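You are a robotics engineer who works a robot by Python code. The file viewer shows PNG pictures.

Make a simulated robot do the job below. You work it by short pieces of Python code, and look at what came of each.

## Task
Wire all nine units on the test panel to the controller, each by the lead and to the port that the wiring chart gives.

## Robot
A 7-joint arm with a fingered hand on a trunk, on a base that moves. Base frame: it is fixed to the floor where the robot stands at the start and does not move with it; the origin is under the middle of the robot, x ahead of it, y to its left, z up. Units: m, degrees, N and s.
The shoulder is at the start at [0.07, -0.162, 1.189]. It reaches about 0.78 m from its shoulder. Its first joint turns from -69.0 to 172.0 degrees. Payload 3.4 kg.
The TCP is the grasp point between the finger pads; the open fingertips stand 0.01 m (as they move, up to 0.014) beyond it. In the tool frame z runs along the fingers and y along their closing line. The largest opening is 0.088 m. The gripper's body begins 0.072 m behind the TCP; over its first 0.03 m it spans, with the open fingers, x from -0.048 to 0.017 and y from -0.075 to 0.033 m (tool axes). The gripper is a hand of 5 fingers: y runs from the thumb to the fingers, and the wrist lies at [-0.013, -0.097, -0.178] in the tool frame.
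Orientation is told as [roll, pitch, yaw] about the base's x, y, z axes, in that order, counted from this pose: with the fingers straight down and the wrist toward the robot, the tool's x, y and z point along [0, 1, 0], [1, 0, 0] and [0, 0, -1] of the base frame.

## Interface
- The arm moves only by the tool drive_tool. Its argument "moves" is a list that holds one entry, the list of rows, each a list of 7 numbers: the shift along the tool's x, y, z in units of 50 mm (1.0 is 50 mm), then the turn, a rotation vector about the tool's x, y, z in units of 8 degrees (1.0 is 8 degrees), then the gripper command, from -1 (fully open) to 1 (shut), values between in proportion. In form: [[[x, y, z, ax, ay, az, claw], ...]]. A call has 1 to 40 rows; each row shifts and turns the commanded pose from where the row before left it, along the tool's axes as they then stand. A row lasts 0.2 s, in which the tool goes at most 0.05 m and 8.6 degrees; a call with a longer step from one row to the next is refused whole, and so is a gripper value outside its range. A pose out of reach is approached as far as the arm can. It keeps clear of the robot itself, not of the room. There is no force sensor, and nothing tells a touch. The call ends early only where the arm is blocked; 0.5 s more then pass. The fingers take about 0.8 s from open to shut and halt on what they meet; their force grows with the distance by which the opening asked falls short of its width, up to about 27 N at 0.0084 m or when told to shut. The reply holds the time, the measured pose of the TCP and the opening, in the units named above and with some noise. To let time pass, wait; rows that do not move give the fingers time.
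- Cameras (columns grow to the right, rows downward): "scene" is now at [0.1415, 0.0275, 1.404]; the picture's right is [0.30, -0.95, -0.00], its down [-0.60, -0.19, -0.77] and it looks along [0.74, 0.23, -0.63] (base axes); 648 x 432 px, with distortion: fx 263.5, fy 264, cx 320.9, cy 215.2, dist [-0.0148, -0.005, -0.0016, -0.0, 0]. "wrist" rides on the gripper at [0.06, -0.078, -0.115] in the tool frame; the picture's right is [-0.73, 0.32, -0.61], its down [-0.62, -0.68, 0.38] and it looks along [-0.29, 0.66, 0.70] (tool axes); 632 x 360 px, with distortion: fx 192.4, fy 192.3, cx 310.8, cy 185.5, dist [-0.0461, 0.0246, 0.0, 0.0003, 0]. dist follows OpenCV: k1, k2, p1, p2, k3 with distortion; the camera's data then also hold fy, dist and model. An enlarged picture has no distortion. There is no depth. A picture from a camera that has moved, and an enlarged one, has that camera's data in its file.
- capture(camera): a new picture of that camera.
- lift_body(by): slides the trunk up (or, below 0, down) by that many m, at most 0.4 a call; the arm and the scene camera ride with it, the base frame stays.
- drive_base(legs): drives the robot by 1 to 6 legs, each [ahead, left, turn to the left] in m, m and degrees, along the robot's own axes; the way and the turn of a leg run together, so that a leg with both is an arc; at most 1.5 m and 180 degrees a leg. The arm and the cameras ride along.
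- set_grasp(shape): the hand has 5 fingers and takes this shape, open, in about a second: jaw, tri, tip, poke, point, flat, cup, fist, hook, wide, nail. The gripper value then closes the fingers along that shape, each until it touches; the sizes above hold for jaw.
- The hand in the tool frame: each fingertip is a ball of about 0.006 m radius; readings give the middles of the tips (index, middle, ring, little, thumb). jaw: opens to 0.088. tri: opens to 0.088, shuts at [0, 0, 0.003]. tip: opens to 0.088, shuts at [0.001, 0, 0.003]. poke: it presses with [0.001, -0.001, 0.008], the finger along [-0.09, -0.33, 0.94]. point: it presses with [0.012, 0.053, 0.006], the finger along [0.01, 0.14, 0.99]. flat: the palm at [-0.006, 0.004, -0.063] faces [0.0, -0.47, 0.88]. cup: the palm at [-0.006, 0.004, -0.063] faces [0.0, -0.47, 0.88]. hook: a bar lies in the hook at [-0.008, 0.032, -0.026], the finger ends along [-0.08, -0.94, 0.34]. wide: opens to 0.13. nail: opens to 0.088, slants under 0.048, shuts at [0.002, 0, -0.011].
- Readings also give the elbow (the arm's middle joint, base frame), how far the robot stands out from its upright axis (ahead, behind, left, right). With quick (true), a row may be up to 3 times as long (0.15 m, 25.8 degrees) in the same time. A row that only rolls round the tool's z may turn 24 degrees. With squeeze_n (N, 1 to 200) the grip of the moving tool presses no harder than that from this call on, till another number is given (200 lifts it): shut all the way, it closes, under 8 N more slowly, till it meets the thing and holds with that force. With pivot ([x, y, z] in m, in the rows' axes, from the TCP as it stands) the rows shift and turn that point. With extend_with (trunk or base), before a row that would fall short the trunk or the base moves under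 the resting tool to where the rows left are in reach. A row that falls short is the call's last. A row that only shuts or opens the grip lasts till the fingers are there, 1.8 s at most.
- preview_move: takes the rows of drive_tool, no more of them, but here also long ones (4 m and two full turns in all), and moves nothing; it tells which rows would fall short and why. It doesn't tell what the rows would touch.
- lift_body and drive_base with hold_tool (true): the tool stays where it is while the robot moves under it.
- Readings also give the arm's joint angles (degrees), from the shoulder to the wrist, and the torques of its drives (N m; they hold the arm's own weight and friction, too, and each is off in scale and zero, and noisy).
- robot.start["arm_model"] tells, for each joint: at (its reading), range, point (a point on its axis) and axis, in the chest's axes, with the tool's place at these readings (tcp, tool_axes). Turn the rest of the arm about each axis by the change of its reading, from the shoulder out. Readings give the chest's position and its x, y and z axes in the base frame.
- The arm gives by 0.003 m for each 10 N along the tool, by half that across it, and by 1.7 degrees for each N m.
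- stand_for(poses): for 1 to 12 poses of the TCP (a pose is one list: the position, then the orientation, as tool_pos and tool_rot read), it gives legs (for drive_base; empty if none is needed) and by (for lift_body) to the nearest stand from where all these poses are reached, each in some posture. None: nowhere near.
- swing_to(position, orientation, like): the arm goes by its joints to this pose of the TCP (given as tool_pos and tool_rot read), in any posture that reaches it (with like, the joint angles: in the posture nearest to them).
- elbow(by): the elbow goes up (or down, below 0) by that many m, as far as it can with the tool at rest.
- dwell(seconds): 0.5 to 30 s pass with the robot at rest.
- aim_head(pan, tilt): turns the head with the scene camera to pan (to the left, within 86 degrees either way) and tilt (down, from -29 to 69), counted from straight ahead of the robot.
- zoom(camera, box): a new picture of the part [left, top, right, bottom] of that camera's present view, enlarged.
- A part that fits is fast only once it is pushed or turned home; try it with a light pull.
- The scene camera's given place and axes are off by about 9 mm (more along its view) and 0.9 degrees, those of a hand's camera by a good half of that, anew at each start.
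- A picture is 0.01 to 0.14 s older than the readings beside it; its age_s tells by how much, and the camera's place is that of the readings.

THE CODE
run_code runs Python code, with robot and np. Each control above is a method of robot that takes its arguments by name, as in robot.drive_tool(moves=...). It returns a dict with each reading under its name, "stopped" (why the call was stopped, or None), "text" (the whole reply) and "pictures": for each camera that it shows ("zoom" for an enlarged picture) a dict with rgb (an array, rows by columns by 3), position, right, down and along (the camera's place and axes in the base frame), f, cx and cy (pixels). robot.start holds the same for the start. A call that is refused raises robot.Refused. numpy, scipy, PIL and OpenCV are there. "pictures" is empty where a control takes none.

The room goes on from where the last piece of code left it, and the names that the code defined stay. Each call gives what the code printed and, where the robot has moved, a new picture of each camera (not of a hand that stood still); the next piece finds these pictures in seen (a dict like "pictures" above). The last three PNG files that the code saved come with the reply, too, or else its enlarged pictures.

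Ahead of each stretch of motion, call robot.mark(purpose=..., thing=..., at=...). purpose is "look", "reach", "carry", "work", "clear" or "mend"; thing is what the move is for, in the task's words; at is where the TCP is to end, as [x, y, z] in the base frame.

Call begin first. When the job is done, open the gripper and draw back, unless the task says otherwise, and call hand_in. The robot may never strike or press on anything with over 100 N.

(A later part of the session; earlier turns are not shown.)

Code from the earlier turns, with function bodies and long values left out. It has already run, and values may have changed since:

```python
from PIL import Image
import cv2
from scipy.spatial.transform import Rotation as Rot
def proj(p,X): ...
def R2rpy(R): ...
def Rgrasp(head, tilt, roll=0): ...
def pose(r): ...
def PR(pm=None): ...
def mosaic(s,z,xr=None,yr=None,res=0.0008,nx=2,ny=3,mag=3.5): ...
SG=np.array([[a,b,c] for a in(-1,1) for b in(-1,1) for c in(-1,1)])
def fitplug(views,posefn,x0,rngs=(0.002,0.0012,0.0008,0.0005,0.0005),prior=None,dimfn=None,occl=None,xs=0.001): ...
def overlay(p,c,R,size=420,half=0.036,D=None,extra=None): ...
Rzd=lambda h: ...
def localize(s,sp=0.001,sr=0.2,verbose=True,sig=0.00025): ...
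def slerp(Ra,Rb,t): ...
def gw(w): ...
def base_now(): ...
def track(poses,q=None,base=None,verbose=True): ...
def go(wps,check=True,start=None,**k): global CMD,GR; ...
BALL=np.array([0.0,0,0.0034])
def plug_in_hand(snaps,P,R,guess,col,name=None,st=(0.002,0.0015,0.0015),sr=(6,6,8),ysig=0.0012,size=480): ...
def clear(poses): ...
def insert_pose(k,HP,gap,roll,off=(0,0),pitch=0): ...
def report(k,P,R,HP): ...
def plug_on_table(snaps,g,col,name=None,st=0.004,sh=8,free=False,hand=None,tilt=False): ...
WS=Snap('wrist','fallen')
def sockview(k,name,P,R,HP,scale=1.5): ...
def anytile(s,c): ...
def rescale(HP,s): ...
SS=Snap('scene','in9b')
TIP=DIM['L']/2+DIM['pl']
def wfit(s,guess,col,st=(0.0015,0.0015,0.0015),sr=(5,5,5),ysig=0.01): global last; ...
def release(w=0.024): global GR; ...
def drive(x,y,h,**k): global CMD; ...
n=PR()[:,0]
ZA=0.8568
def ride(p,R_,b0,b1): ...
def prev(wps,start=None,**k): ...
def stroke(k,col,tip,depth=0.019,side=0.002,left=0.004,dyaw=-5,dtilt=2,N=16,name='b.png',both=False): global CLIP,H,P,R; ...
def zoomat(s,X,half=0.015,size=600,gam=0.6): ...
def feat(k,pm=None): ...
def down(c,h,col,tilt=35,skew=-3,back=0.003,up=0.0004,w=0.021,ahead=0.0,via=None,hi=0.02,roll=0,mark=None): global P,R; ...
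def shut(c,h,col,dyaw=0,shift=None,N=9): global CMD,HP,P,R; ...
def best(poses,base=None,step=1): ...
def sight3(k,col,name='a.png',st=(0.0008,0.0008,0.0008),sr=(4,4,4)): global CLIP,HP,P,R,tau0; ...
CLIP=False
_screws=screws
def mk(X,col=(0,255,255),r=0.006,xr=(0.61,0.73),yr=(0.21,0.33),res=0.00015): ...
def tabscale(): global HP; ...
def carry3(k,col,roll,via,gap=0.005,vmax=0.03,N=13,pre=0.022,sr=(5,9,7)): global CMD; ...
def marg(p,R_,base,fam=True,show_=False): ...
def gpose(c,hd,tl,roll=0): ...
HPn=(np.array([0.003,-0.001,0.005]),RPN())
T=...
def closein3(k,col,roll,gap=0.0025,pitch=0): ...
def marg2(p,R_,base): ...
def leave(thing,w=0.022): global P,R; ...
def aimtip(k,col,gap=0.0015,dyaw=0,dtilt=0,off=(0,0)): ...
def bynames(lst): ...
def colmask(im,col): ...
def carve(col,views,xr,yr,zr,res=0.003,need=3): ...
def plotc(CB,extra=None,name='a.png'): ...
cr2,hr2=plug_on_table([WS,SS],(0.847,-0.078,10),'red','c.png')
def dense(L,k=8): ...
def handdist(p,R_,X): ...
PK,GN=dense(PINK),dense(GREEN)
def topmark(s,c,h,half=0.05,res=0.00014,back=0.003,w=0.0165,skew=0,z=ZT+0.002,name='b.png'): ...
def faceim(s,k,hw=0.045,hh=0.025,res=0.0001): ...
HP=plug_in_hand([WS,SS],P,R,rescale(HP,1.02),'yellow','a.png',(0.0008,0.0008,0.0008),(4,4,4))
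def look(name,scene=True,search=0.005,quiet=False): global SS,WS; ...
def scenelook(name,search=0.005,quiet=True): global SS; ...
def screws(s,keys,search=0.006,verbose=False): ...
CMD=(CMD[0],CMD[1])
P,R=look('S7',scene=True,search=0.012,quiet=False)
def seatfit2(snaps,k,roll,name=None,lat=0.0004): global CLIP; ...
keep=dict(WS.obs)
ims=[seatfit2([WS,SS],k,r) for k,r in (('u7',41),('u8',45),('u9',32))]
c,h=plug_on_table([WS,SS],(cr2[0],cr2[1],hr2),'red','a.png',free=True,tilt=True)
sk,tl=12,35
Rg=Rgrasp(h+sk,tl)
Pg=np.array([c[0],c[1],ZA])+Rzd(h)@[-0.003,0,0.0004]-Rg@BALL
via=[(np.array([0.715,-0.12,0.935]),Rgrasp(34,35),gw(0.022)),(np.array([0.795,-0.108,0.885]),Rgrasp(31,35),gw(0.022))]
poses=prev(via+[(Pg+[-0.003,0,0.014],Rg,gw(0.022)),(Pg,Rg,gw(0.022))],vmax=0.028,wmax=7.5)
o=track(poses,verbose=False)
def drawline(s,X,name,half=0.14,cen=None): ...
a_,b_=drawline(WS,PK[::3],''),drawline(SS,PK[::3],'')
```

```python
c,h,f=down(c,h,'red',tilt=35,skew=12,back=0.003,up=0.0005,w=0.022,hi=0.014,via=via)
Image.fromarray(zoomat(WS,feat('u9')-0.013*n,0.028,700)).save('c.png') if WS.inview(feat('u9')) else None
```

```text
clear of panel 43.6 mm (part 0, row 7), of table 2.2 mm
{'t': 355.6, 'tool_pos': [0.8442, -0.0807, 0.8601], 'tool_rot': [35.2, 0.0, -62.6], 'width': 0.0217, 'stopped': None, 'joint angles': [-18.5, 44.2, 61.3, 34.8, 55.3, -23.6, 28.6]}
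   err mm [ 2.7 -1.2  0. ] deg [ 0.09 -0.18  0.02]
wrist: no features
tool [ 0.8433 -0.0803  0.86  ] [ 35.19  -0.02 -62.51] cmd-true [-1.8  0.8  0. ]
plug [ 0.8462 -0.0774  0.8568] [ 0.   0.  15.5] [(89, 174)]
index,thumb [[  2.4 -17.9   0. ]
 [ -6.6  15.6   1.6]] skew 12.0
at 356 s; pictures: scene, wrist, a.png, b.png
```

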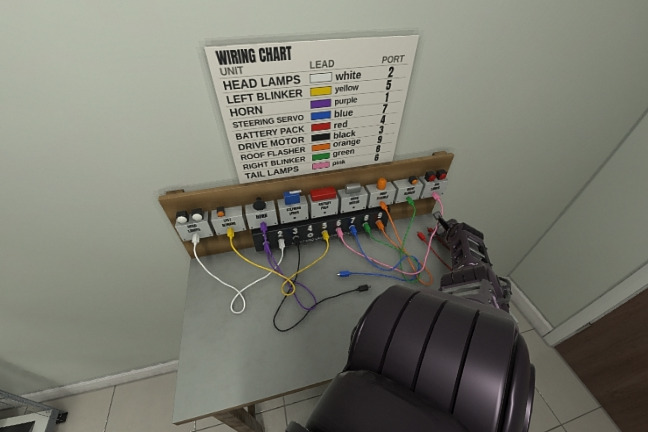

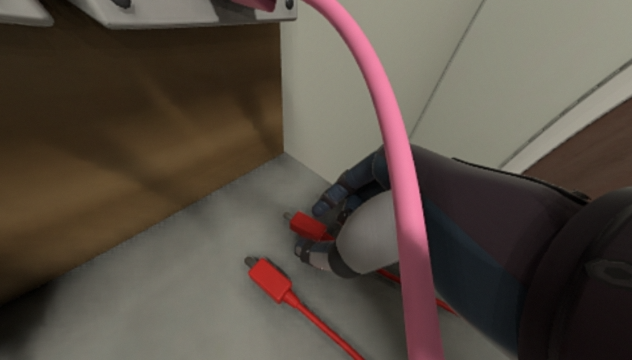

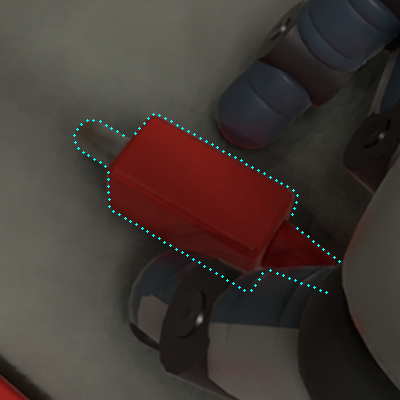

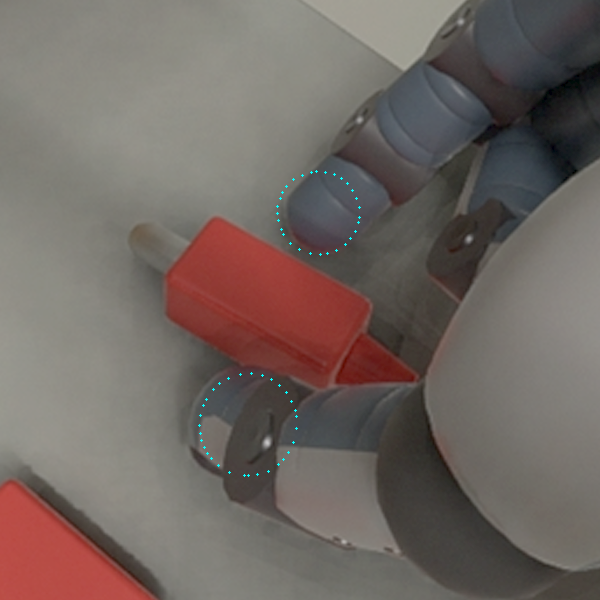

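```python
shut(c,h,'red',dyaw=-5,shift=(-0.0005,0.0008,0)); tabscale()
print(handdist(P,R,PK))
```

```text
{'t': 356.4, 'tool_pos': [0.8426, -0.0791, 0.8605], 'tool_rot': [35.6, -0.1, -67.6], 'width': 0.0003, 'stopped': None, 'joint angles': [-17.8, 41.7, 62.4, 40.3, 38.2, -24.7, 46.6]}
[0.0008, 0.0101, 0.0054] [0.001, -0.0126, 0.0039]
wrist: no features
tool [ 0.8417 -0.0813  0.8626] [ 35.49  -0.15 -67.57] cmd-true [-1.   2.6 -2.5]
in hand c [ 1.3 -0.9  7.2] tip [19.8  0.9 20.1] roll,pitch,yaw vs nominal [-3.3 -0.  -4.5] [(81, 175)] | index,thumb in plug [ -0.5 -11.1   0.5] [-3.  11.4  3.2]
plug at [ 0.8462 -0.0786  0.8575]
scale 1.0054904508406777 [ 0.9 -0.5  7.8]
(6, 7)
at 356 s; pictures: scene, wrist, a.png
```

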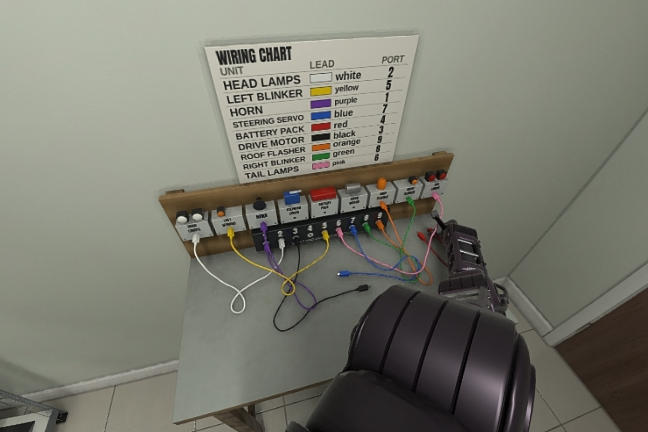

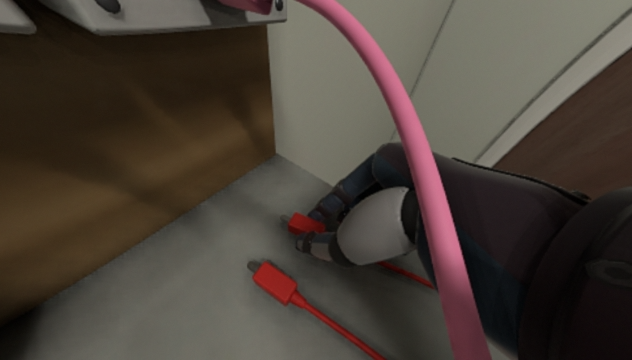

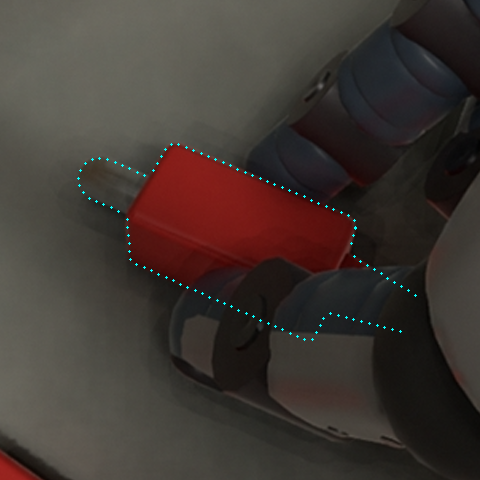

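```python
zg=P[2]
Rp_=Rgrasp(60,35.5); Pp=np.array([0.638,0.108,0.8608])
wp=[(np.array([0.80,-0.108,0.884]),Rgrasp(28,35),1),(np.array([0.74,-0.118,0.955]),Rgrasp(34,35),1),(np.array([0.70,-0.045,1.005]),Rgrasp(46,35),1),(np.array([0.655,0.07,0.955]),Rgrasp(58,35),1),(Pp+[0,0,0.018],Rp_,1),(Pp,Rp_,1)]
st=(np.array(last['tool_pos']),R)
poses=prev(wp,start=st,vmax=0.035,wmax=7.5); clear(poses); o=track(poses,verbose=False); print([round(x[0]) if x else None for x in o]); print([handdist(p,R_,PK)[0] for p,R_ in poses]); print(CMD[0],P,last['tool_pos'])
```

```text
16 every row is in reach

clear of panel 58.3 mm (part 0, row 0), of table 2.5 mm
[40, 33, 30, 29, 30, 26, 23, 22, 21, 23, 23, 24, 23, 22, 22, 23]
[22, 49, 63, 70, 80, 85, 83, 82, 77, 70, 60, 46, 36, 34, 36, 35]
[ 0.8407 -0.0787  0.8601] [ 0.8417 -0.0813  0.8626] [0.8426, -0.0791, 0.8605]
at 356 s; pictures: scene, wrist
```

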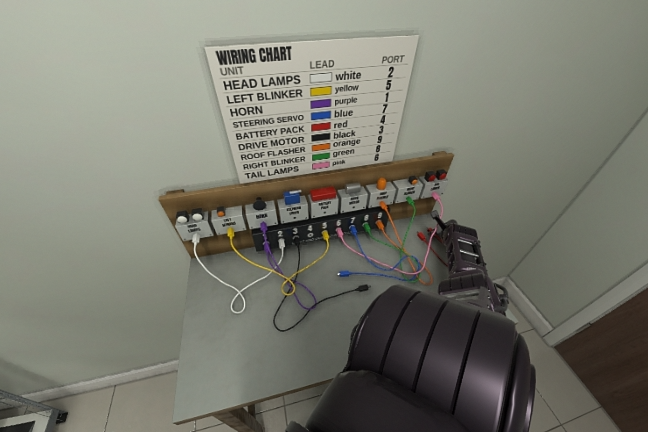

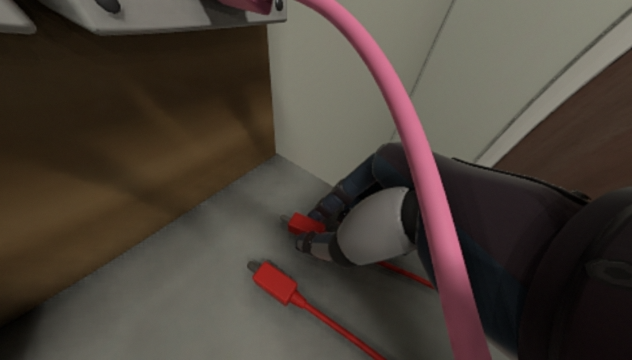

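```python
Pp=np.array([0.638,0.108,0.8625]); wp[-2]=(Pp+[0,0,0.018],Rp_,1); wp[-1]=(Pp,Rp_,1)
robot.mark(purpose='carry',thing='red lead out of the corner',at=list(map(float,Pp)))
go(wp,start=st,vmax=0.035,wmax=7.5,squeeze_n=12)
P,R=look('red parked',scene=True,quiet=True)
Image.fromarray(mosaic(SS,ZA,(0.48,0.90),(-0.2,0.3),res=0.0006)).save('a.png')
HP=plug_in_hand([WS],P,R,HP,'red','b.png'); print(P+R@HP[0],np.round(Rot.from_matrix(R@HP[1]).as_euler('xyz',degrees=True),1))
```

```text
{'t': 360.1, 'tool_pos': [0.6384, 0.1074, 0.8627], 'tool_rot': [35.5, 0.3, -30.2], 'width': 0.0064, 'stopped': None, 'joint angles': [-42.6, 0.3, 62.1, 102.1, 66.3, -38.2, 10.8]}
   err mm [ 0.4 -0.6  0.2] deg [ 0.15  0.26 -0.2 ]
tool [0.6371 0.1088 0.8638] [ 35.41   0.33 -30.21] cmd-true [ 0.9 -0.8 -1.3]
in hand c [ 1.4 -1.1  7.1] tip [20.2 -0.4 19.7] roll,pitch,yaw vs nominal [ 0.2 -1.1 -1.8] [(96, 179)] | index,thumb in plug [-2.1 -9.   2.4] [-2.9 11.7  3.9]
[0.6388 0.1139 0.8588] [ 0.6 -1.5 58. ]
at 360 s; pictures: scene, wrist, a.png, b.png
```

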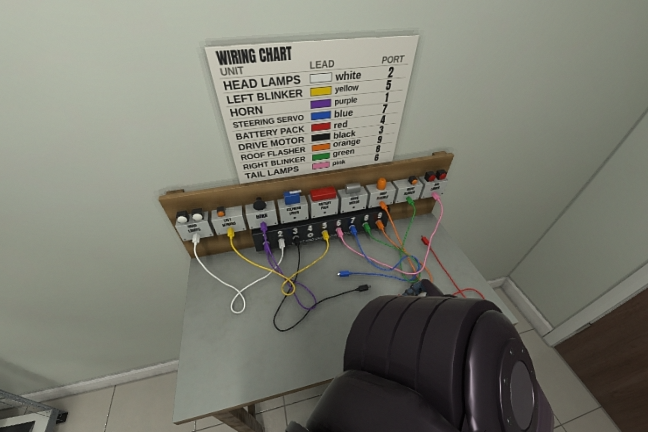

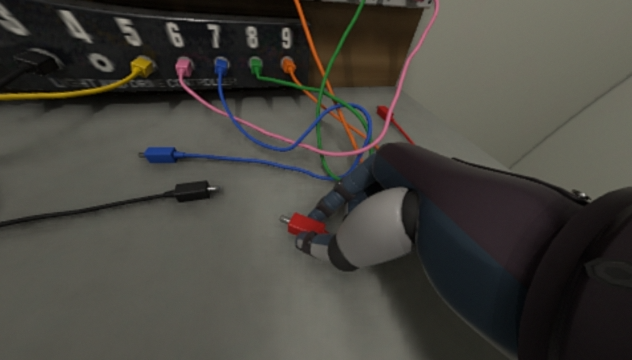

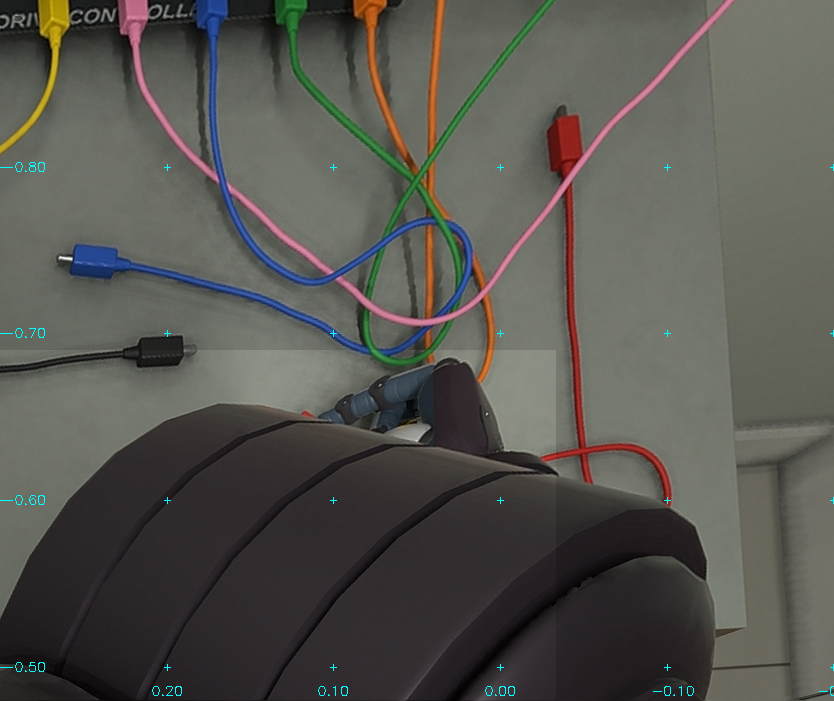

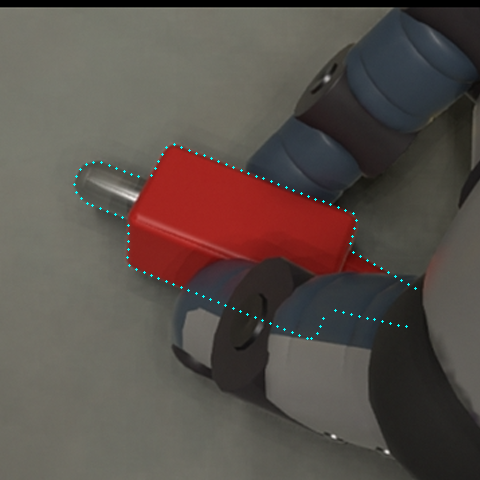

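```python
b7=base_now(); print(b7,last['joint angles'],last['trunk travel left (down, up)'])
for pt in [(0.63,-0.09,1.35),(0.62,0.14,1.35),(0.6,0.22,1.15)]:
    print(pt)
    for tl in (35,55,75,95):
        print('  ',tl,[(hd,rl,marg(np.array(pt),Rgrasp(hd,tl,rl),b7)[0]) for hd in (20,50,80) for rl in (0,40)])
```

```text
(0.2152, 0.3674, 45.3, 1.3001) [-42.6, 0.3, 62.1, 102.1, 66.3, -38.2, 10.8] [-0.786, 0.154]
(0.63, -0.09, 1.35)
   35 [(20, 0, 9), (20, 40, -5), (50, 0, -4), (50, 40, -26), (80, 0, -4), (80, 40, -99)]
   55 [(20, 0, 2), (20, 40, -7), (50, 0, -3), (50, 40, -13), (80, 0, -18), (80, 40, -99)]
   75 [(20, 0, 9), (20, 40, 0), (50, 0, 0), (50, 40, -5), (80, 0, -27), (80, 40, -99)]
   95 [(20, 0, 20), (20, 40, 5), (50, 0, 10), (50, 40, -4), (80, 0, -22), (80, 40, -99)]
(0.62, 0.14, 1.35)
   35 [(20, 0, 2), (20, 40, -8), (50, 0, -6), (50, 40, -7), (80, 0, -3), (80, 40, -7)]
   55 [(20, 0, -8), (20, 40, -8), (50, 0, 1), (50, 40, -5), (80, 0, -2), (80, 40, -5)]
   75 [(20, 0, -16), (20, 40, -1), (50, 0, 5), (50, 40, -5), (80, 0, 5), (80, 40, -3)]
   95 [(20, 0, -21), (20, 40, -14), (50, 0, 2), (50, 40, 6), (80, 0, 15), (80, 40, 1)]
(0.6, 0.22, 1.15)
   35 [(20, 0, -32), (20, 40, -11), (50, 0, -23), (50, 40, 1), (80, 0, -6), (80, 40, 3)]
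   55 [(20, 0, -33), (20, 40, -20), (50, 0, -17), (50, 40, -3), (80, 0, 3), (80, 40, -1)]
   75 [(20, 0, -23), (20, 40, -25), (50, 0, -8), (50, 40, -6), (80, 0, 11), (80, 40, 6)]
   95 [(20, 0, -11), (20, 40, -24), (50, 0, 1), (50, 40, -8), (80, 0, 18), (80, 40, 11)]
at 360 s; pictures: none, as the robot has not moved
```

```python
c1,h1=plug_on_table([WS,SS],(0.812,-0.038,4),'red','a.png',free=True,tilt=True)
for tl in (30,35):
    print(tl,[(sk,handdist(*gpose(c1,h1+sk,tl),PK),handdist(*gpose(c1,h1+sk,tl),GN)[0]) for sk in (0,10,15,20,25,30,40)])
Image.fromarray(drawline(SS,PK[::3],'')).save('b.png')
```

```text
plug [ 0.8143 -0.0384  0.8567] [-1.6  1.   5.5] [(91, 131), (143, 160)]
30 [(0, (-14, 5), 25), (10, (-12, 1), 30), (15, (-17, 1), 34), (20, (-14, 1), 38), (25, (-8, 1), 43), (30, (-3, 1), 48), (40, (8, 1), 58)]
35 [(0, (-11, 5), 29), (10, (-17, 1), 36), (15, (-14, 1), 40), (20, (-8, 1), 45), (25, (-2, 1), 50), (30, (4, 1), 56), (40, (14, 1), 67)]
at 360 s; pictures: a.png, b.png
```

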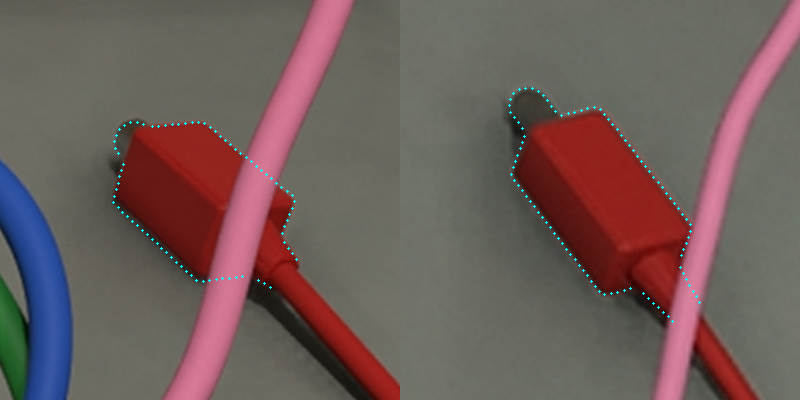

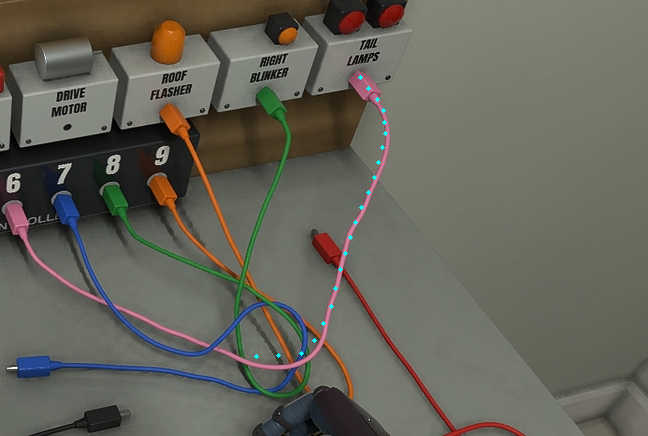

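```python
robot.mark(purpose='clear',thing='red plug laid in front',at=list(map(float,P+[0,0,0.03])))
release(0.024); P,R=pose(last)
c,h=c1,h1
via=[(P+[-0.004,-0.006,0.035],Rgrasp(58,35),gw(0.024)),(np.array([0.65,-0.03,0.945]),Rgrasp(42,35),gw(0.024)),(np.array([0.715,-0.085,0.915]),Rgrasp(30,35),gw(0.023)),(np.array([0.78,-0.062,0.881]),Rgrasp(25,35),gw(0.022))]
Rg=Rgrasp(h+16,35); Pg=np.array([c[0],c[1],ZA])+Rzd(h)@[-0.003,0,0.0004]-Rg@BALL
poses=prev(via+[(Pg+[-0.003,0,0.014],Rg,gw(0.022)),(Pg,Rg,gw(0.022))],vmax=0.028,wmax=7.5); clear(poses); print([handdist(p,R_,PK)[0] for p,R_ in poses])
c,h,f=down(c,h,'red',tilt=35,skew=16,back=0.003,up=0.0005,w=0.022,hi=0.014,via=via,mark='red lead (plug for port 4)')
```

```text
{'t': 361.4, 'tool_pos': [0.6388, 0.1073, 0.8625], 'tool_rot': [35.5, 0.4, -30.3], 'width': 0.0226, 'stopped': None, 'joint angles': [-42.5, 0.3, 62.1, 102.1, 66.1, -38.2, 10.9]}
16 every row is in reach

clear of panel 75.5 mm (part 0, row 15), of table 2.1 mm
[37, 37, 34, 35, 49, 64, 79, 81, 79, 75, 65, 51, 30, 5, -12, -11]
clear of panel 75.5 mm (part 0, row 10), of table 2.2 mm
{'t': 365.6, 'tool_pos': [0.8103, -0.0391, 0.8614], 'tool_rot': [34.8, 0.1, -68.2], 'width': 0.0211, 'stopped': None, 'joint angles': [-16.3, 26.3, 71.4, 66.2, 20.2, -37.5, 53.7]}
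   err mm [0.8 0.3 1.3] deg [0.02 0.22 0.34]
wrist: no features
tool [ 0.8096 -0.0386  0.8618] [ 34.69  -0.02 -68.26] cmd-true [-0.1 -0.8 -1.7]
plug [ 0.8145 -0.0385  0.8568] [0.  0.  6.3] [(107, 170)]
index,thumb [[  1.5 -15.7   1.9]
 [ -8.6  18.9   2.5]] skew 15.5
at 366 s; pictures: scene, wrist, a.png, b.png
```

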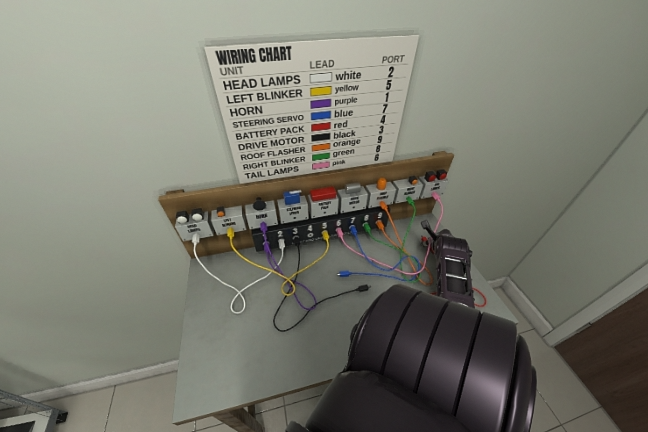

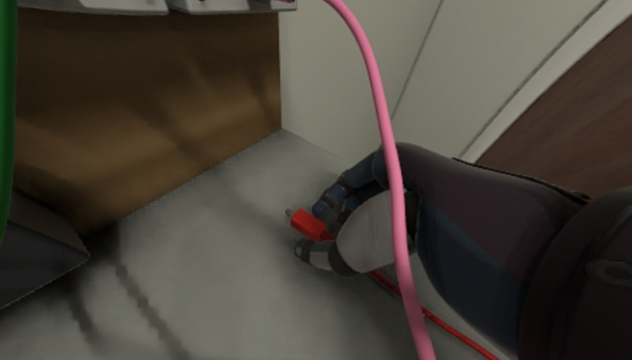

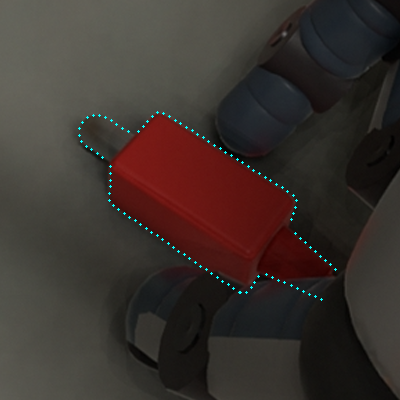

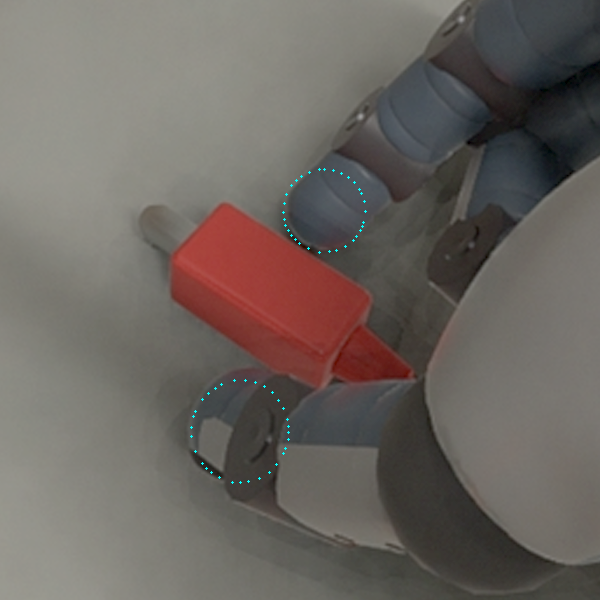

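```python
shut(c,h,'red',dyaw=-10,shift=(0.0005,-0.001,-0.001)); tabscale()
scenelook('red1 shut'); Image.fromarray(zoomat(SS,np.array([0.78,0.0,0.93]),0.14,800)).save('b.png')
# yellow lead in front of port 4, from two stored scene views and a wrist view
VS2=bynames([('wrist','red parked'),('scene','after u2'),('scene','S7'),('wrist','yellow home u2')]); print([(s.cam,s.name) for s in VS2])
Y3=carve('yellow',VS2[:3],(0.70,0.86),(0.24,0.44),(0.85,1.0),res=0.002,need=3)
for y in np.arange(0.28,0.42,0.015):
    m=(np.abs(Y3[:,1]-y)<0.003)
    if m.any(): print(round(y,3),m.sum(),np.round(np.median(Y3[m],0),3),np.round(Y3[m].std(0),3))
```

```text
{'t': 367.1, 'tool_pos': [0.8087, -0.0394, 0.8608], 'tool_rot': [34.7, -0.1, -78.3], 'width': 0.0011, 'stopped': None, 'joint angles': [-8.5, 23.6, 75.6, 68.7, 2.9, -41.5, 63.8]}
[0.0009, 0.0099, 0.0049] [0.0004, -0.0124, 0.003]
wrist: no features
tool [ 0.8081 -0.0395  0.8618] [ 34.7   -0.03 -78.31] cmd-true [ 1.9 -0.5 -2.7]
in hand c [ 2.  -0.5  7.2] tip [20.4  1.2 20.2] roll,pitch,yaw vs nominal [-4.2  0.1 -4.2] [(84, 174)] | index,thumb in plug [ -1.4 -10.6   0.5] [-4.6 11.4  3.4]
plug at [ 0.8136 -0.0379  0.857 ]
scale 1.0016664638028372 [ 1.9 -0.3  7.4]
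[('wrist', 'red parked'), ('scene', 'after u2'), ('scene', 'S7'), ('wrist', 'yellow home u2')]
0.28 380 [0.848 0.28  0.902] [0.01  0.002 0.005]
at 367 s; pictures: scene, wrist, a.png, b.png
```

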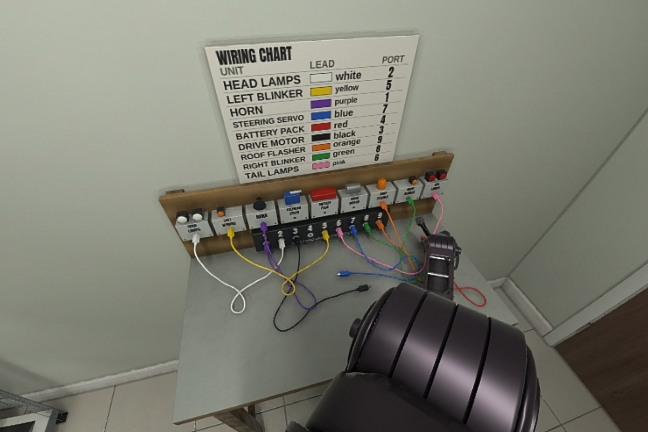

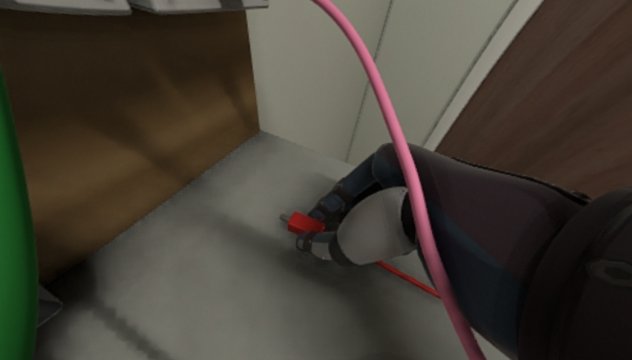

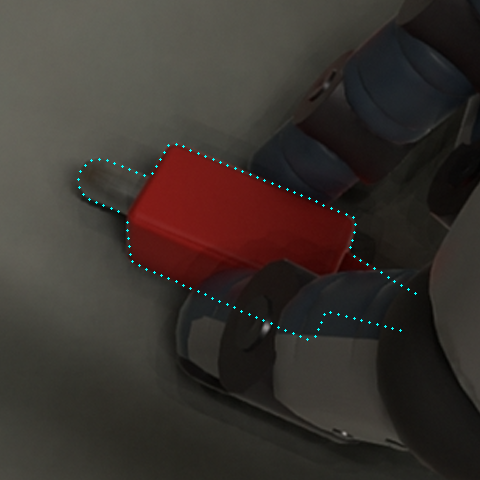

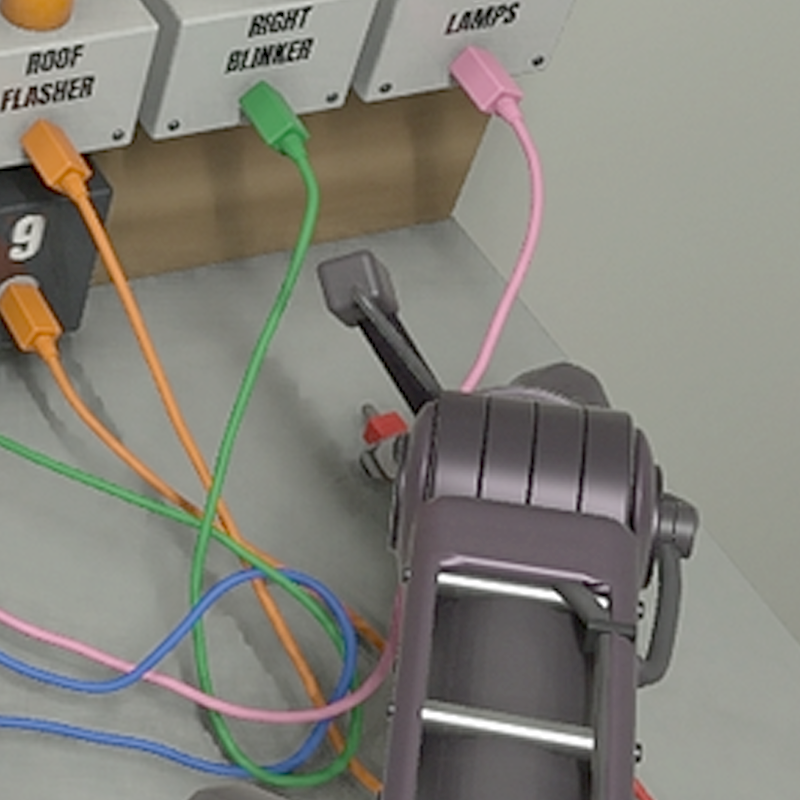

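```python
via=[(np.array([0.778,-0.064,0.880]),Rgrasp(22,35),1),(np.array([0.72,-0.088,0.935]),Rgrasp(30,35),1),(np.array([0.665,-0.025,0.99]),Rgrasp(45,35),1),(np.array([0.63,0.13,0.985]),Rgrasp(60,33,5),1),(np.array([0.635,0.30,0.965]),Rgrasp(55,33,15),1)]
Pi,Ri=insert_pose('p4',HP,0.005,14)
via2=[(np.array([0.72,0.335,0.955]),Rgrasp(25,33,18),1),(Pi-0.03*n+[0,0.002,0.03],slerp(Rgrasp(25,33,18),Ri,0.8),1),(Pi-0.006*n+[0,0,0.004],Ri,1),(Pi,Ri,1),(Pi+0.018*n,Ri,1)]
st=(np.array(last['tool_pos']),R)
poses=prev(via+via2,start=st,vmax=0.033,wmax=7.5); clear(poses); o=track(poses,verbose=False); print([round(x[0]) if x else None for x in o]); print([handdist(p,R_,PK)[0] for p,R_ in poses]); best(poses[10:],step=2)
```

```text
27 would fall short: row 21, 22, 23, 24, 25 (row 21: joint 6, 7 at its end (1 is at the shoulder); short by 0.019 m and 5.0 degrees; another posture of the arm reaches the last pose; with extend_with the robot looks for a place from which the rows are in reach)

clear of panel 17.4 mm (part 0, row 26), of table 9.8 mm
[40, 41, 33, 31, 30, 26, 23, 21, 19, 20, 20, 18, 14, 9, 5, 2, 0, 0, -4, -9, -11, -11, -8, -3, 4, 10, 12]
[-2, 28, 51, 63, 76, 84, 89, 87, 84, 81, 85, 95, 104, 113, 124, 141, 162, 179, 187, 192, 195, 195, 189, 186, 186, 189, 195]
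[0.634 0.083 0.987] 20 [-46.   2.  79. 121.  61. -61.  32.]
[0.63  0.149 0.984] 14 [-51.   3.  68. 130.  54. -60.  44.]
[0.631 0.214 0.977] 5 [-51.   5.  56. 139.  39. -62.  63.]
[0.633 0.279 0.969] 0 [-42.   7.  44. 144.  25. -73.  74.]
[0.651 0.317 0.962] 1 [-64.  66.  16. 143.   4. -74. 161.]
[0.702 0.334 0.957] -3 [ 20. -26.  68. 135. -16. -84.  41.]
[0.762 0.326 0.948] 5 [ 74. -18. 119. 123. -24. -49.   2.]
[0.818 0.317 0.921] 14 [ 79.  -9. 126. 106. -26. -29.   4.]
[0.85  0.318 0.907] 18 [ 78.  -5. 127.  96. -32. -22.  10.]
at 367 s; pictures: scene, wrist
```

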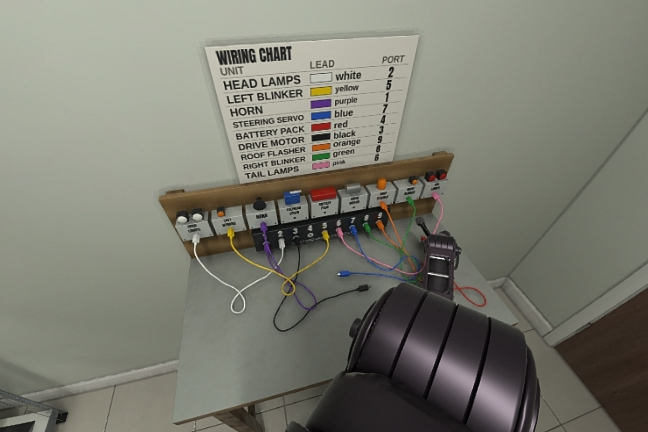

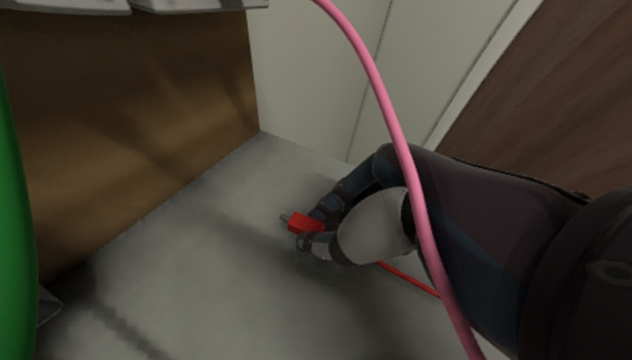

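```python
T['mid']=(np.array([0.635,0.30,0.965]),Rgrasp(55,33,15)); T['mid2']=(np.array([0.72,0.335,0.955]),Rgrasp(25,33,18)); T['p4']=insert_pose('p4',HP,-0.0098,14); T['p4a']=(Pi-0.03*n+[0,0.002,0.03],Ri)
T['r1']=gpose((0.635,0.11),-65,30); T['r1b']=gpose((0.635,0.11),0,33); T['u5']=insert_pose('u5',HPn,-0.0098,30); T['u6']=insert_pose('u6',HPn,-0.0098,30)
ks=['mid','mid2','p4a','p4','u4','u5','u6','bl2','bk1','r1','r1b']; print(ks); res=[]
for x in (0.10,0.14,0.18):
  for y in (0.42,0.48,0.54):
    for hd in (33,45):
        res.append(((x,y,hd),[marg2(*T[k],(x,y,hd,1.30)) for k in ks]))
res.sort(key=lambda r:-min(r[1]))
for r in res[:9]: print(r)
```

```text
['mid', 'mid2', 'p4a', 'p4', 'u4', 'u5', 'u6', 'bl2', 'bk1', 'r1', 'r1b']
((0.18, 0.54, 33), [23, 24, 25, 28, 27, 30, 43, 47, 23, 31, 31])
((0.18, 0.54, 45), [25, 26, 31, 37, 32, 30, 46, 38, 23, 27, 32])
((0.14, 0.48, 45), [22, 30, 31, 35, 28, 32, 43, 47, 18, 27, 31])
((0.14, 0.54, 45), [31, 34, 34, 40, 28, 31, 41, 46, 17, 25, 36])
((0.18, 0.48, 45), [16, 21, 27, 31, 27, 29, 32, 37, 23, 28, 27])
((0.14, 0.42, 45), [16, 23, 25, 30, 30, 33, 32, 41, 15, 27, 25])
((0.14, 0.54, 33), [29, 23, 28, 33, 29, 33, 46, 59, 15, 29, 34])
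((0.18, 0.48, 33), [15, 17, 19, 22, 24, 31, 32, 42, 21, 32, 25])
((0.14, 0.48, 33), [22, 19, 22, 27, 28, 34, 37, 48, 13, 29, 27])
at 367 s; pictures: none, as the robot has not moved
```

```python
S8=(0.18,0.54,40,1.30); print([marg2(*T[k],S8) for k in ks])
wp=[(np.array([0.778,-0.064,0.880]),Rgrasp(22,35),1),(np.array([0.725,-0.088,0.935]),Rgrasp(32,35),1),(np.array([0.69,-0.02,0.99]),Rgrasp(55,34),1)]
poses=prev(wp,start=st,vmax=0.033,wmax=7.5); print([handdist(p,R_,PK)[0] for p,R_ in poses]); print(ride(wp[-1][0],wp[-1][1],base_now(),S8)[0])
robot.mark(purpose='carry',thing='red lead to port 4',at=list(map(float,Pi)))
go(wp,start=st,vmax=0.033,wmax=7.5,squeeze_n=13)
drive(*S8[:3])
P,R=look('S8 red',scene=True,search=0.012,quiet=False)
Image.fromarray(mosaic(SS,ZA,(0.48,0.90),(-0.2,0.45),res=0.0006)).save('a.png')
HP=plug_in_hand([WS],P,R,HP,'red','b.png')
```

```text
[24, 26, 30, 33, 26, 30, 48, 46, 24, 29, 31]
9 every row is in reach

[-4, 25, 46, 59, 69, 75, 71, 69, 69]
[0.6162 0.1093 0.99  ]
{'t': 369.4, 'tool_pos': [0.6903, -0.0204, 0.9872], 'tool_rot': [33.8, -0.1, -35.2], 'width': 0.0076, 'stopped': None, 'joint angles': [-51.8, 18.5, 79.8, 94.5, 74.9, -51.3, 19.7]}
   err mm [ 0.3 -0.4 -2.8] deg [-0.22  0.03 -0.2 ]
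{'t': 371.6, 'tool_pos': [0.6188, 0.1069, 0.9868], 'tool_rot': [33.8, 0.0, -40.4], 'width': 0.0086, 'stopped': None, 'joint angles': [-51.8, 18.3, 79.9, 94.6, 74.9, -51.3, 19.8]}
base [0.182, 0.5385, 39.8]
loc wrist 3 rms mrad 0.03 dpos [-0.3  0.2  0.1] drot [0.06 0.03 0.03]
loc scene 22 rms mrad 0.10 dpos [-0.1  0.8 -0. ] drot [-0.06 -0.01 -0.02]
tool [0.6183 0.1063 0.9878] [ 33.79   0.03 -40.44] cmd-true [ 0.5  0.6 -1. ]
in hand c [ 2.4 -0.3  6. ] tip [21.9  1.4 17.4] roll,pitch,yaw vs nominal [-0.7 -4.8 -4.2] [(91, 180)] | index,thumb in plug [-2.1 -9.2  2.1] [-4.5 11.8  2.9]
at 372 s; pictures: scene, wrist, a.png, b.png
```

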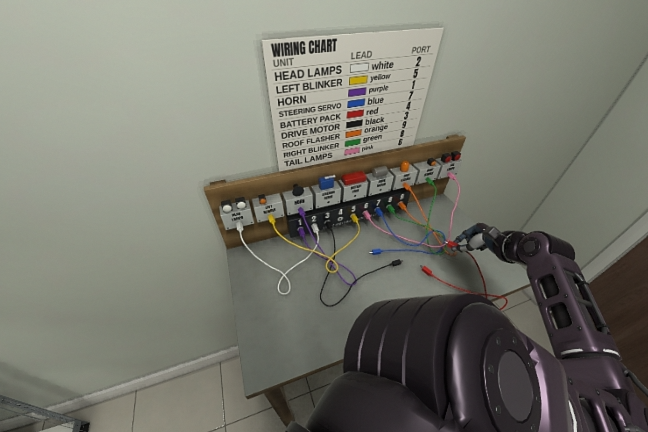

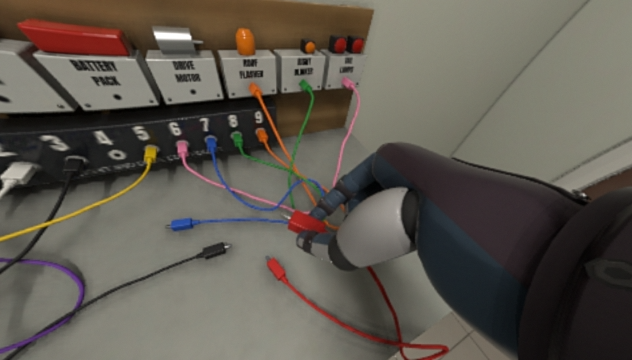

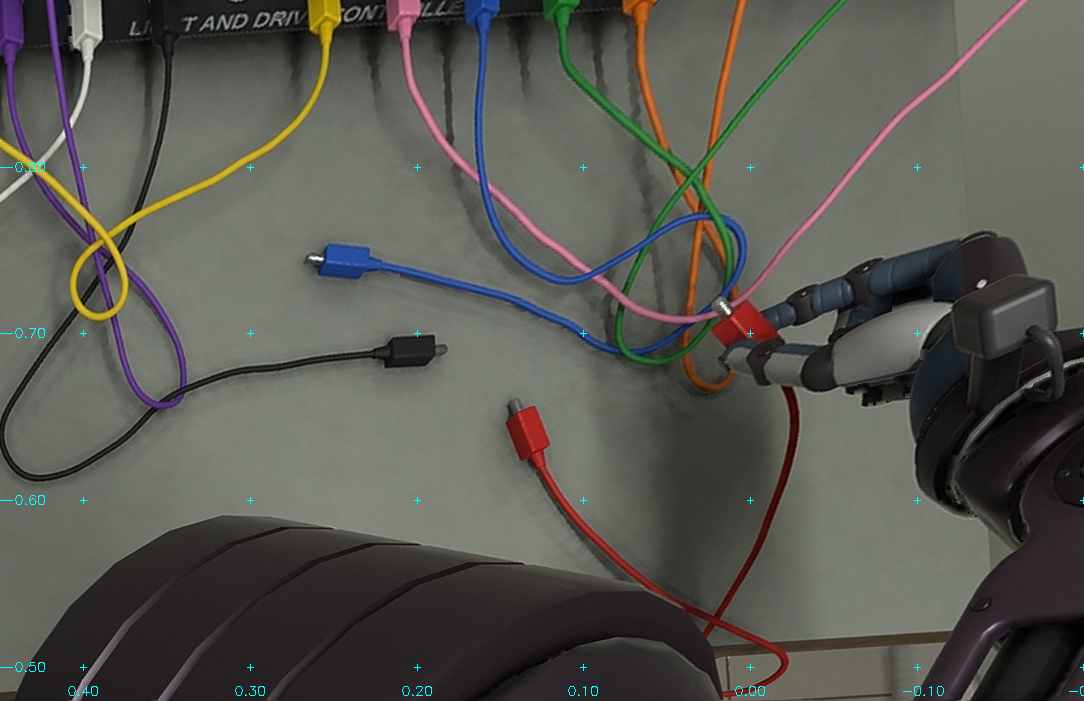

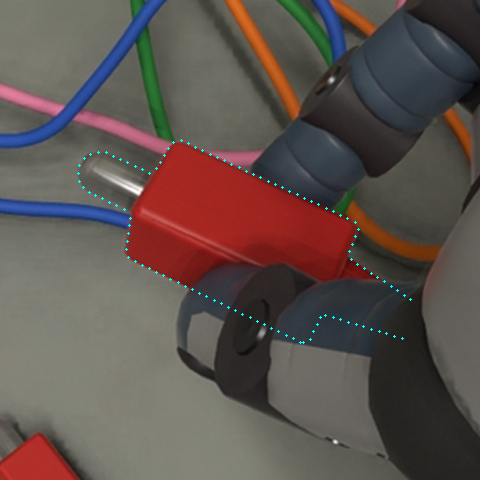

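```python
Pi,Ri=insert_pose('p4',HP,0.005,14); print(np.round(R2rpy(Ri),1)); clear([(Pi+0.019*n,Ri)])
wp=[(np.array([0.625,0.27,0.975]),Rgrasp(52,33,10),1),(np.array([0.71,0.335,0.96]),Rgrasp(26,33,15),1),(Pi-0.03*n+[0,0.002,0.03],slerp(Rgrasp(26,33,15),Ri,0.85),1),(Pi-0.006*n+[0,0,0.004],Ri,1),(Pi,Ri,1)]
poses=prev(wp+[(Pi+0.018*n,Ri,1)],vmax=0.03,wmax=7.5); clear(poses); o=track(poses,verbose=False); print([round(x[0]) if x else None for x in o])
robot.mark(purpose='carry',thing='red lead to port 4',at=list(map(float,Pi)))
go(wp,start=(P,R),vmax=0.03,wmax=7.5)
tip=sight3('p4','red',st=(0.0015,0.001,0.0015),sr=(5,9,9)); CMD=(P.copy(),R.copy())
```

```text
[ 31.3  14.  -82. ]
clear of panel 7.8 mm (part 5, row 0), of table 45.1 mm
16 every row is in reach

clear of panel 8.8 mm (part 5, row 15), of table 45.1 mm
[20, 21, 20, 20, 19, 18, 16, 14, 12, 10, 11, 11, 10, 12, 15, 16]
{'t': 375.3, 'tool_pos': [0.8353, 0.3175, 0.9061], 'tool_rot': [31.1, 14.0, -81.9], 'width': 0.0065, 'stopped': None, 'joint angles': [-12.2, 49.5, 15.2, 85.9, 16.9, -72.5, 128.9]}
   err mm [ 2.4  0.2 -0.2] deg [0.02 0.15 0.12]
[0.0027, 0.0091, 0.004] [0.0005, -0.0096, 0.0022]
loc wrist 4 rms mrad 0.10 dpos [-0.1 -0.6  0.2] drot [ 0.03  0.01 -0.05]
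loc scene 18 rms mrad 0.10 dpos [-0.1  0.4  0.1] drot [-0.04 -0.   -0.02]
tool [0.834  0.3174 0.9061] [ 31.22  13.97 -81.85] cmd-true [-1.1 -0.1  0.2]
in hand c [ 2.9 -0.1  7.2] tip [21.9  2.7 19.2] roll,pitch,yaw vs nominal [ 7.6 -2.8 -7.1] [(86, 177), (17, 133)] | index,thumb in plug [-0.7 -8.9  3.8] [-5.8  9.2  1.8]
tip rel p4 (in,left,up) mm [-2.87 -0.71 -2.08] axis yaw -2.2, up -2.7 deg
at 376 s; pictures: scene, wrist, a.png
```

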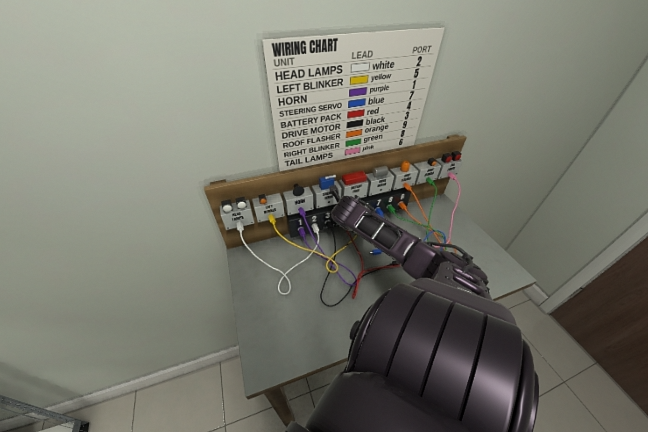

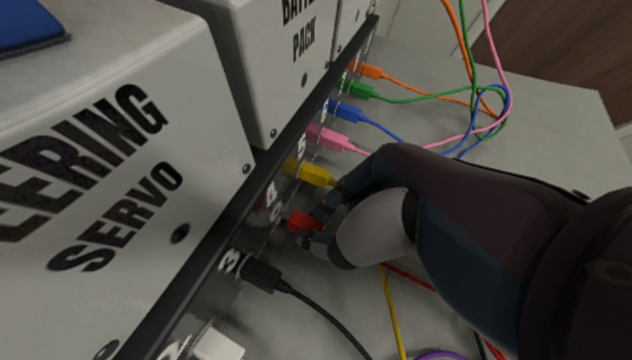

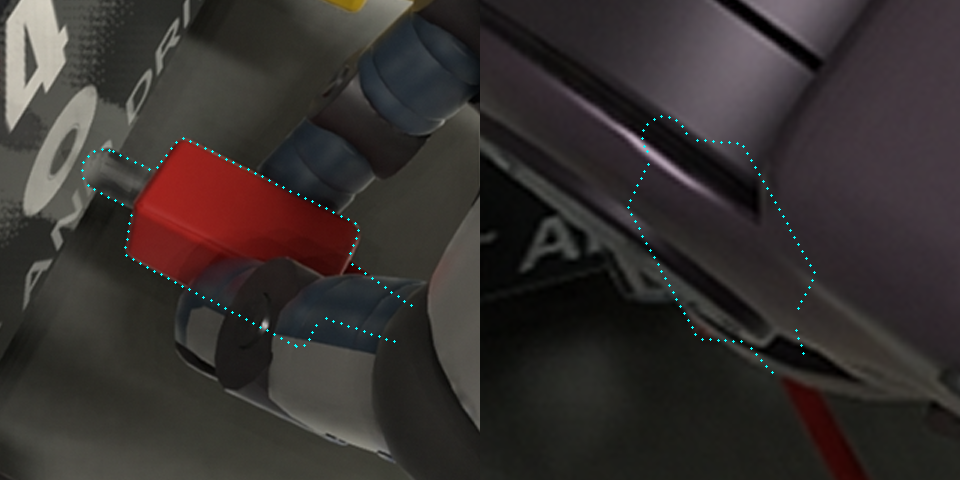

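```python
HPb=HP
for s_ in (0.985,1.0):
    g=plug_in_hand([WS],P,R,rescale(HPb,s_),'red','a.png',(0.001,0.001,0.001),(4,5,4)); t=report('p4',P,R,g)
HP=g; tip=t
sockview('p4','b.png',P,R,HP)
```

```text
in hand c [2.7 0.1 7.5] tip [21.9  2.7 19.1] roll,pitch,yaw vs nominal [ 6.3 -3.8 -6.5] [(88, 177)] | index,thumb in plug [-0.7 -8.8  3.9] [-5.7  9.4  2.4]
tip rel p4 (in,left,up) mm [-2.89 -0.71 -1.98] axis yaw -1.9, up -1.6 deg
in hand c [2.7 0.  7.5] tip [21.9  2.7 19.2] roll,pitch,yaw vs nominal [ 6.2 -3.6 -6.7] [(82, 177)] | index,thumb in plug [-0.8 -8.9  3.9] [-5.7  9.3  2.4]
tip rel p4 (in,left,up) mm [-2.86 -0.7  -2.08] axis yaw -2.0, up -1.8 deg
at 376 s; pictures: a.png, b.png
```

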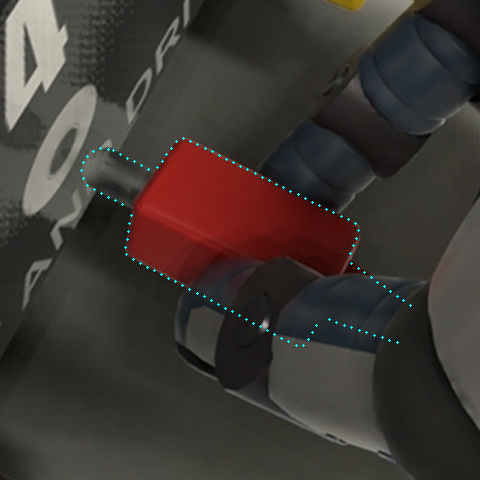

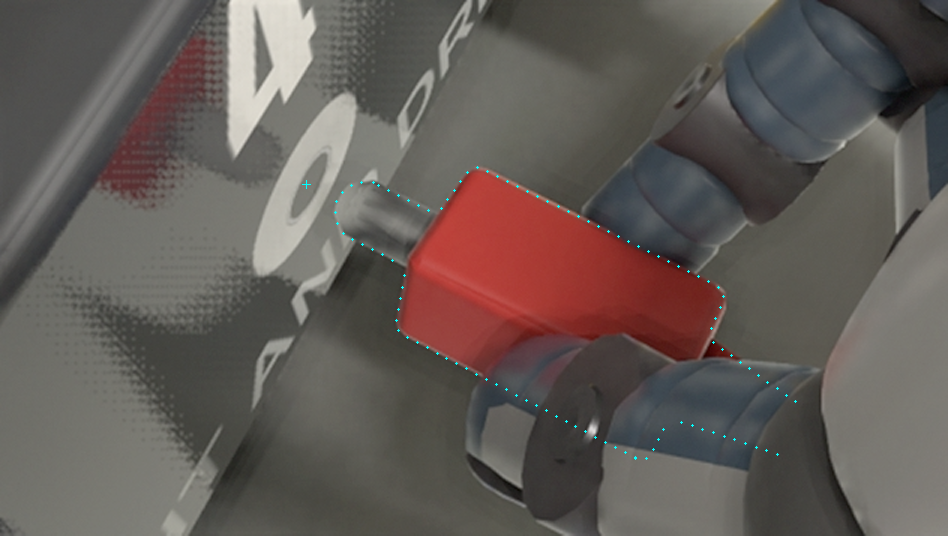

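```python
HP=rescale(HP,0.996); tip=report('p4',P,R,HP)
tip,F=stroke('p4','red',tip,depth=0.0195,side=0.0015,left=0.003,dyaw=-3,dtilt=4,both=False)
```

```text
tip rel p4 (in,left,up) mm [-2.91 -0.54 -1.5 ] axis yaw -2.0, up -1.8 deg
clear of panel 15.3 mm (part 5, row 0), of table 43.8 mm
{'t': 377.7, 'tool_pos': [0.8507, 0.3189, 0.9055], 'tool_rot': [34.0, 13.5, -85.5], 'width': 0.0073, 'stopped': None, 'joint angles': [-6.0, 47.9, 12.5, 81.5, 12.1, -72.7, 132.1]}
   err mm [-5.2 -4.1 -1.5] deg [-0.24  0.43 -0.44]
[0.0012, 0.0104, 0.0042] [0.0005, -0.0096, 0.0022] force [13.5  3.2  0.4]
loc wrist 3 rms mrad 0.15 dpos [ 0.8  0.3 -0.2] drot [-0.06 -0.02  0.03]
tool [0.85   0.3193 0.9066] [ 33.94  13.44 -85.48] cmd-true [5.9 3.7 0.4]
in hand c [-1.   1.4  6.4] tip [17.9  1.6 18.9] roll,pitch,yaw vs nominal [ 0.7 -1.5 -0.6] [(56, 146)] | index,thumb in plug [ 0.8 -9.   3.1] [-1.1 11.   4.2]
tip rel p4 (in,left,up) mm [ 9.88 -0.57 -1.9 ] axis yaw 0.2, up 0.3 deg
tip rel p4 (in,left,up) mm [9.7  0.   0.06] axis yaw 0.2, up 0.3 deg
at 378 s; pictures: scene, wrist, b.png
```

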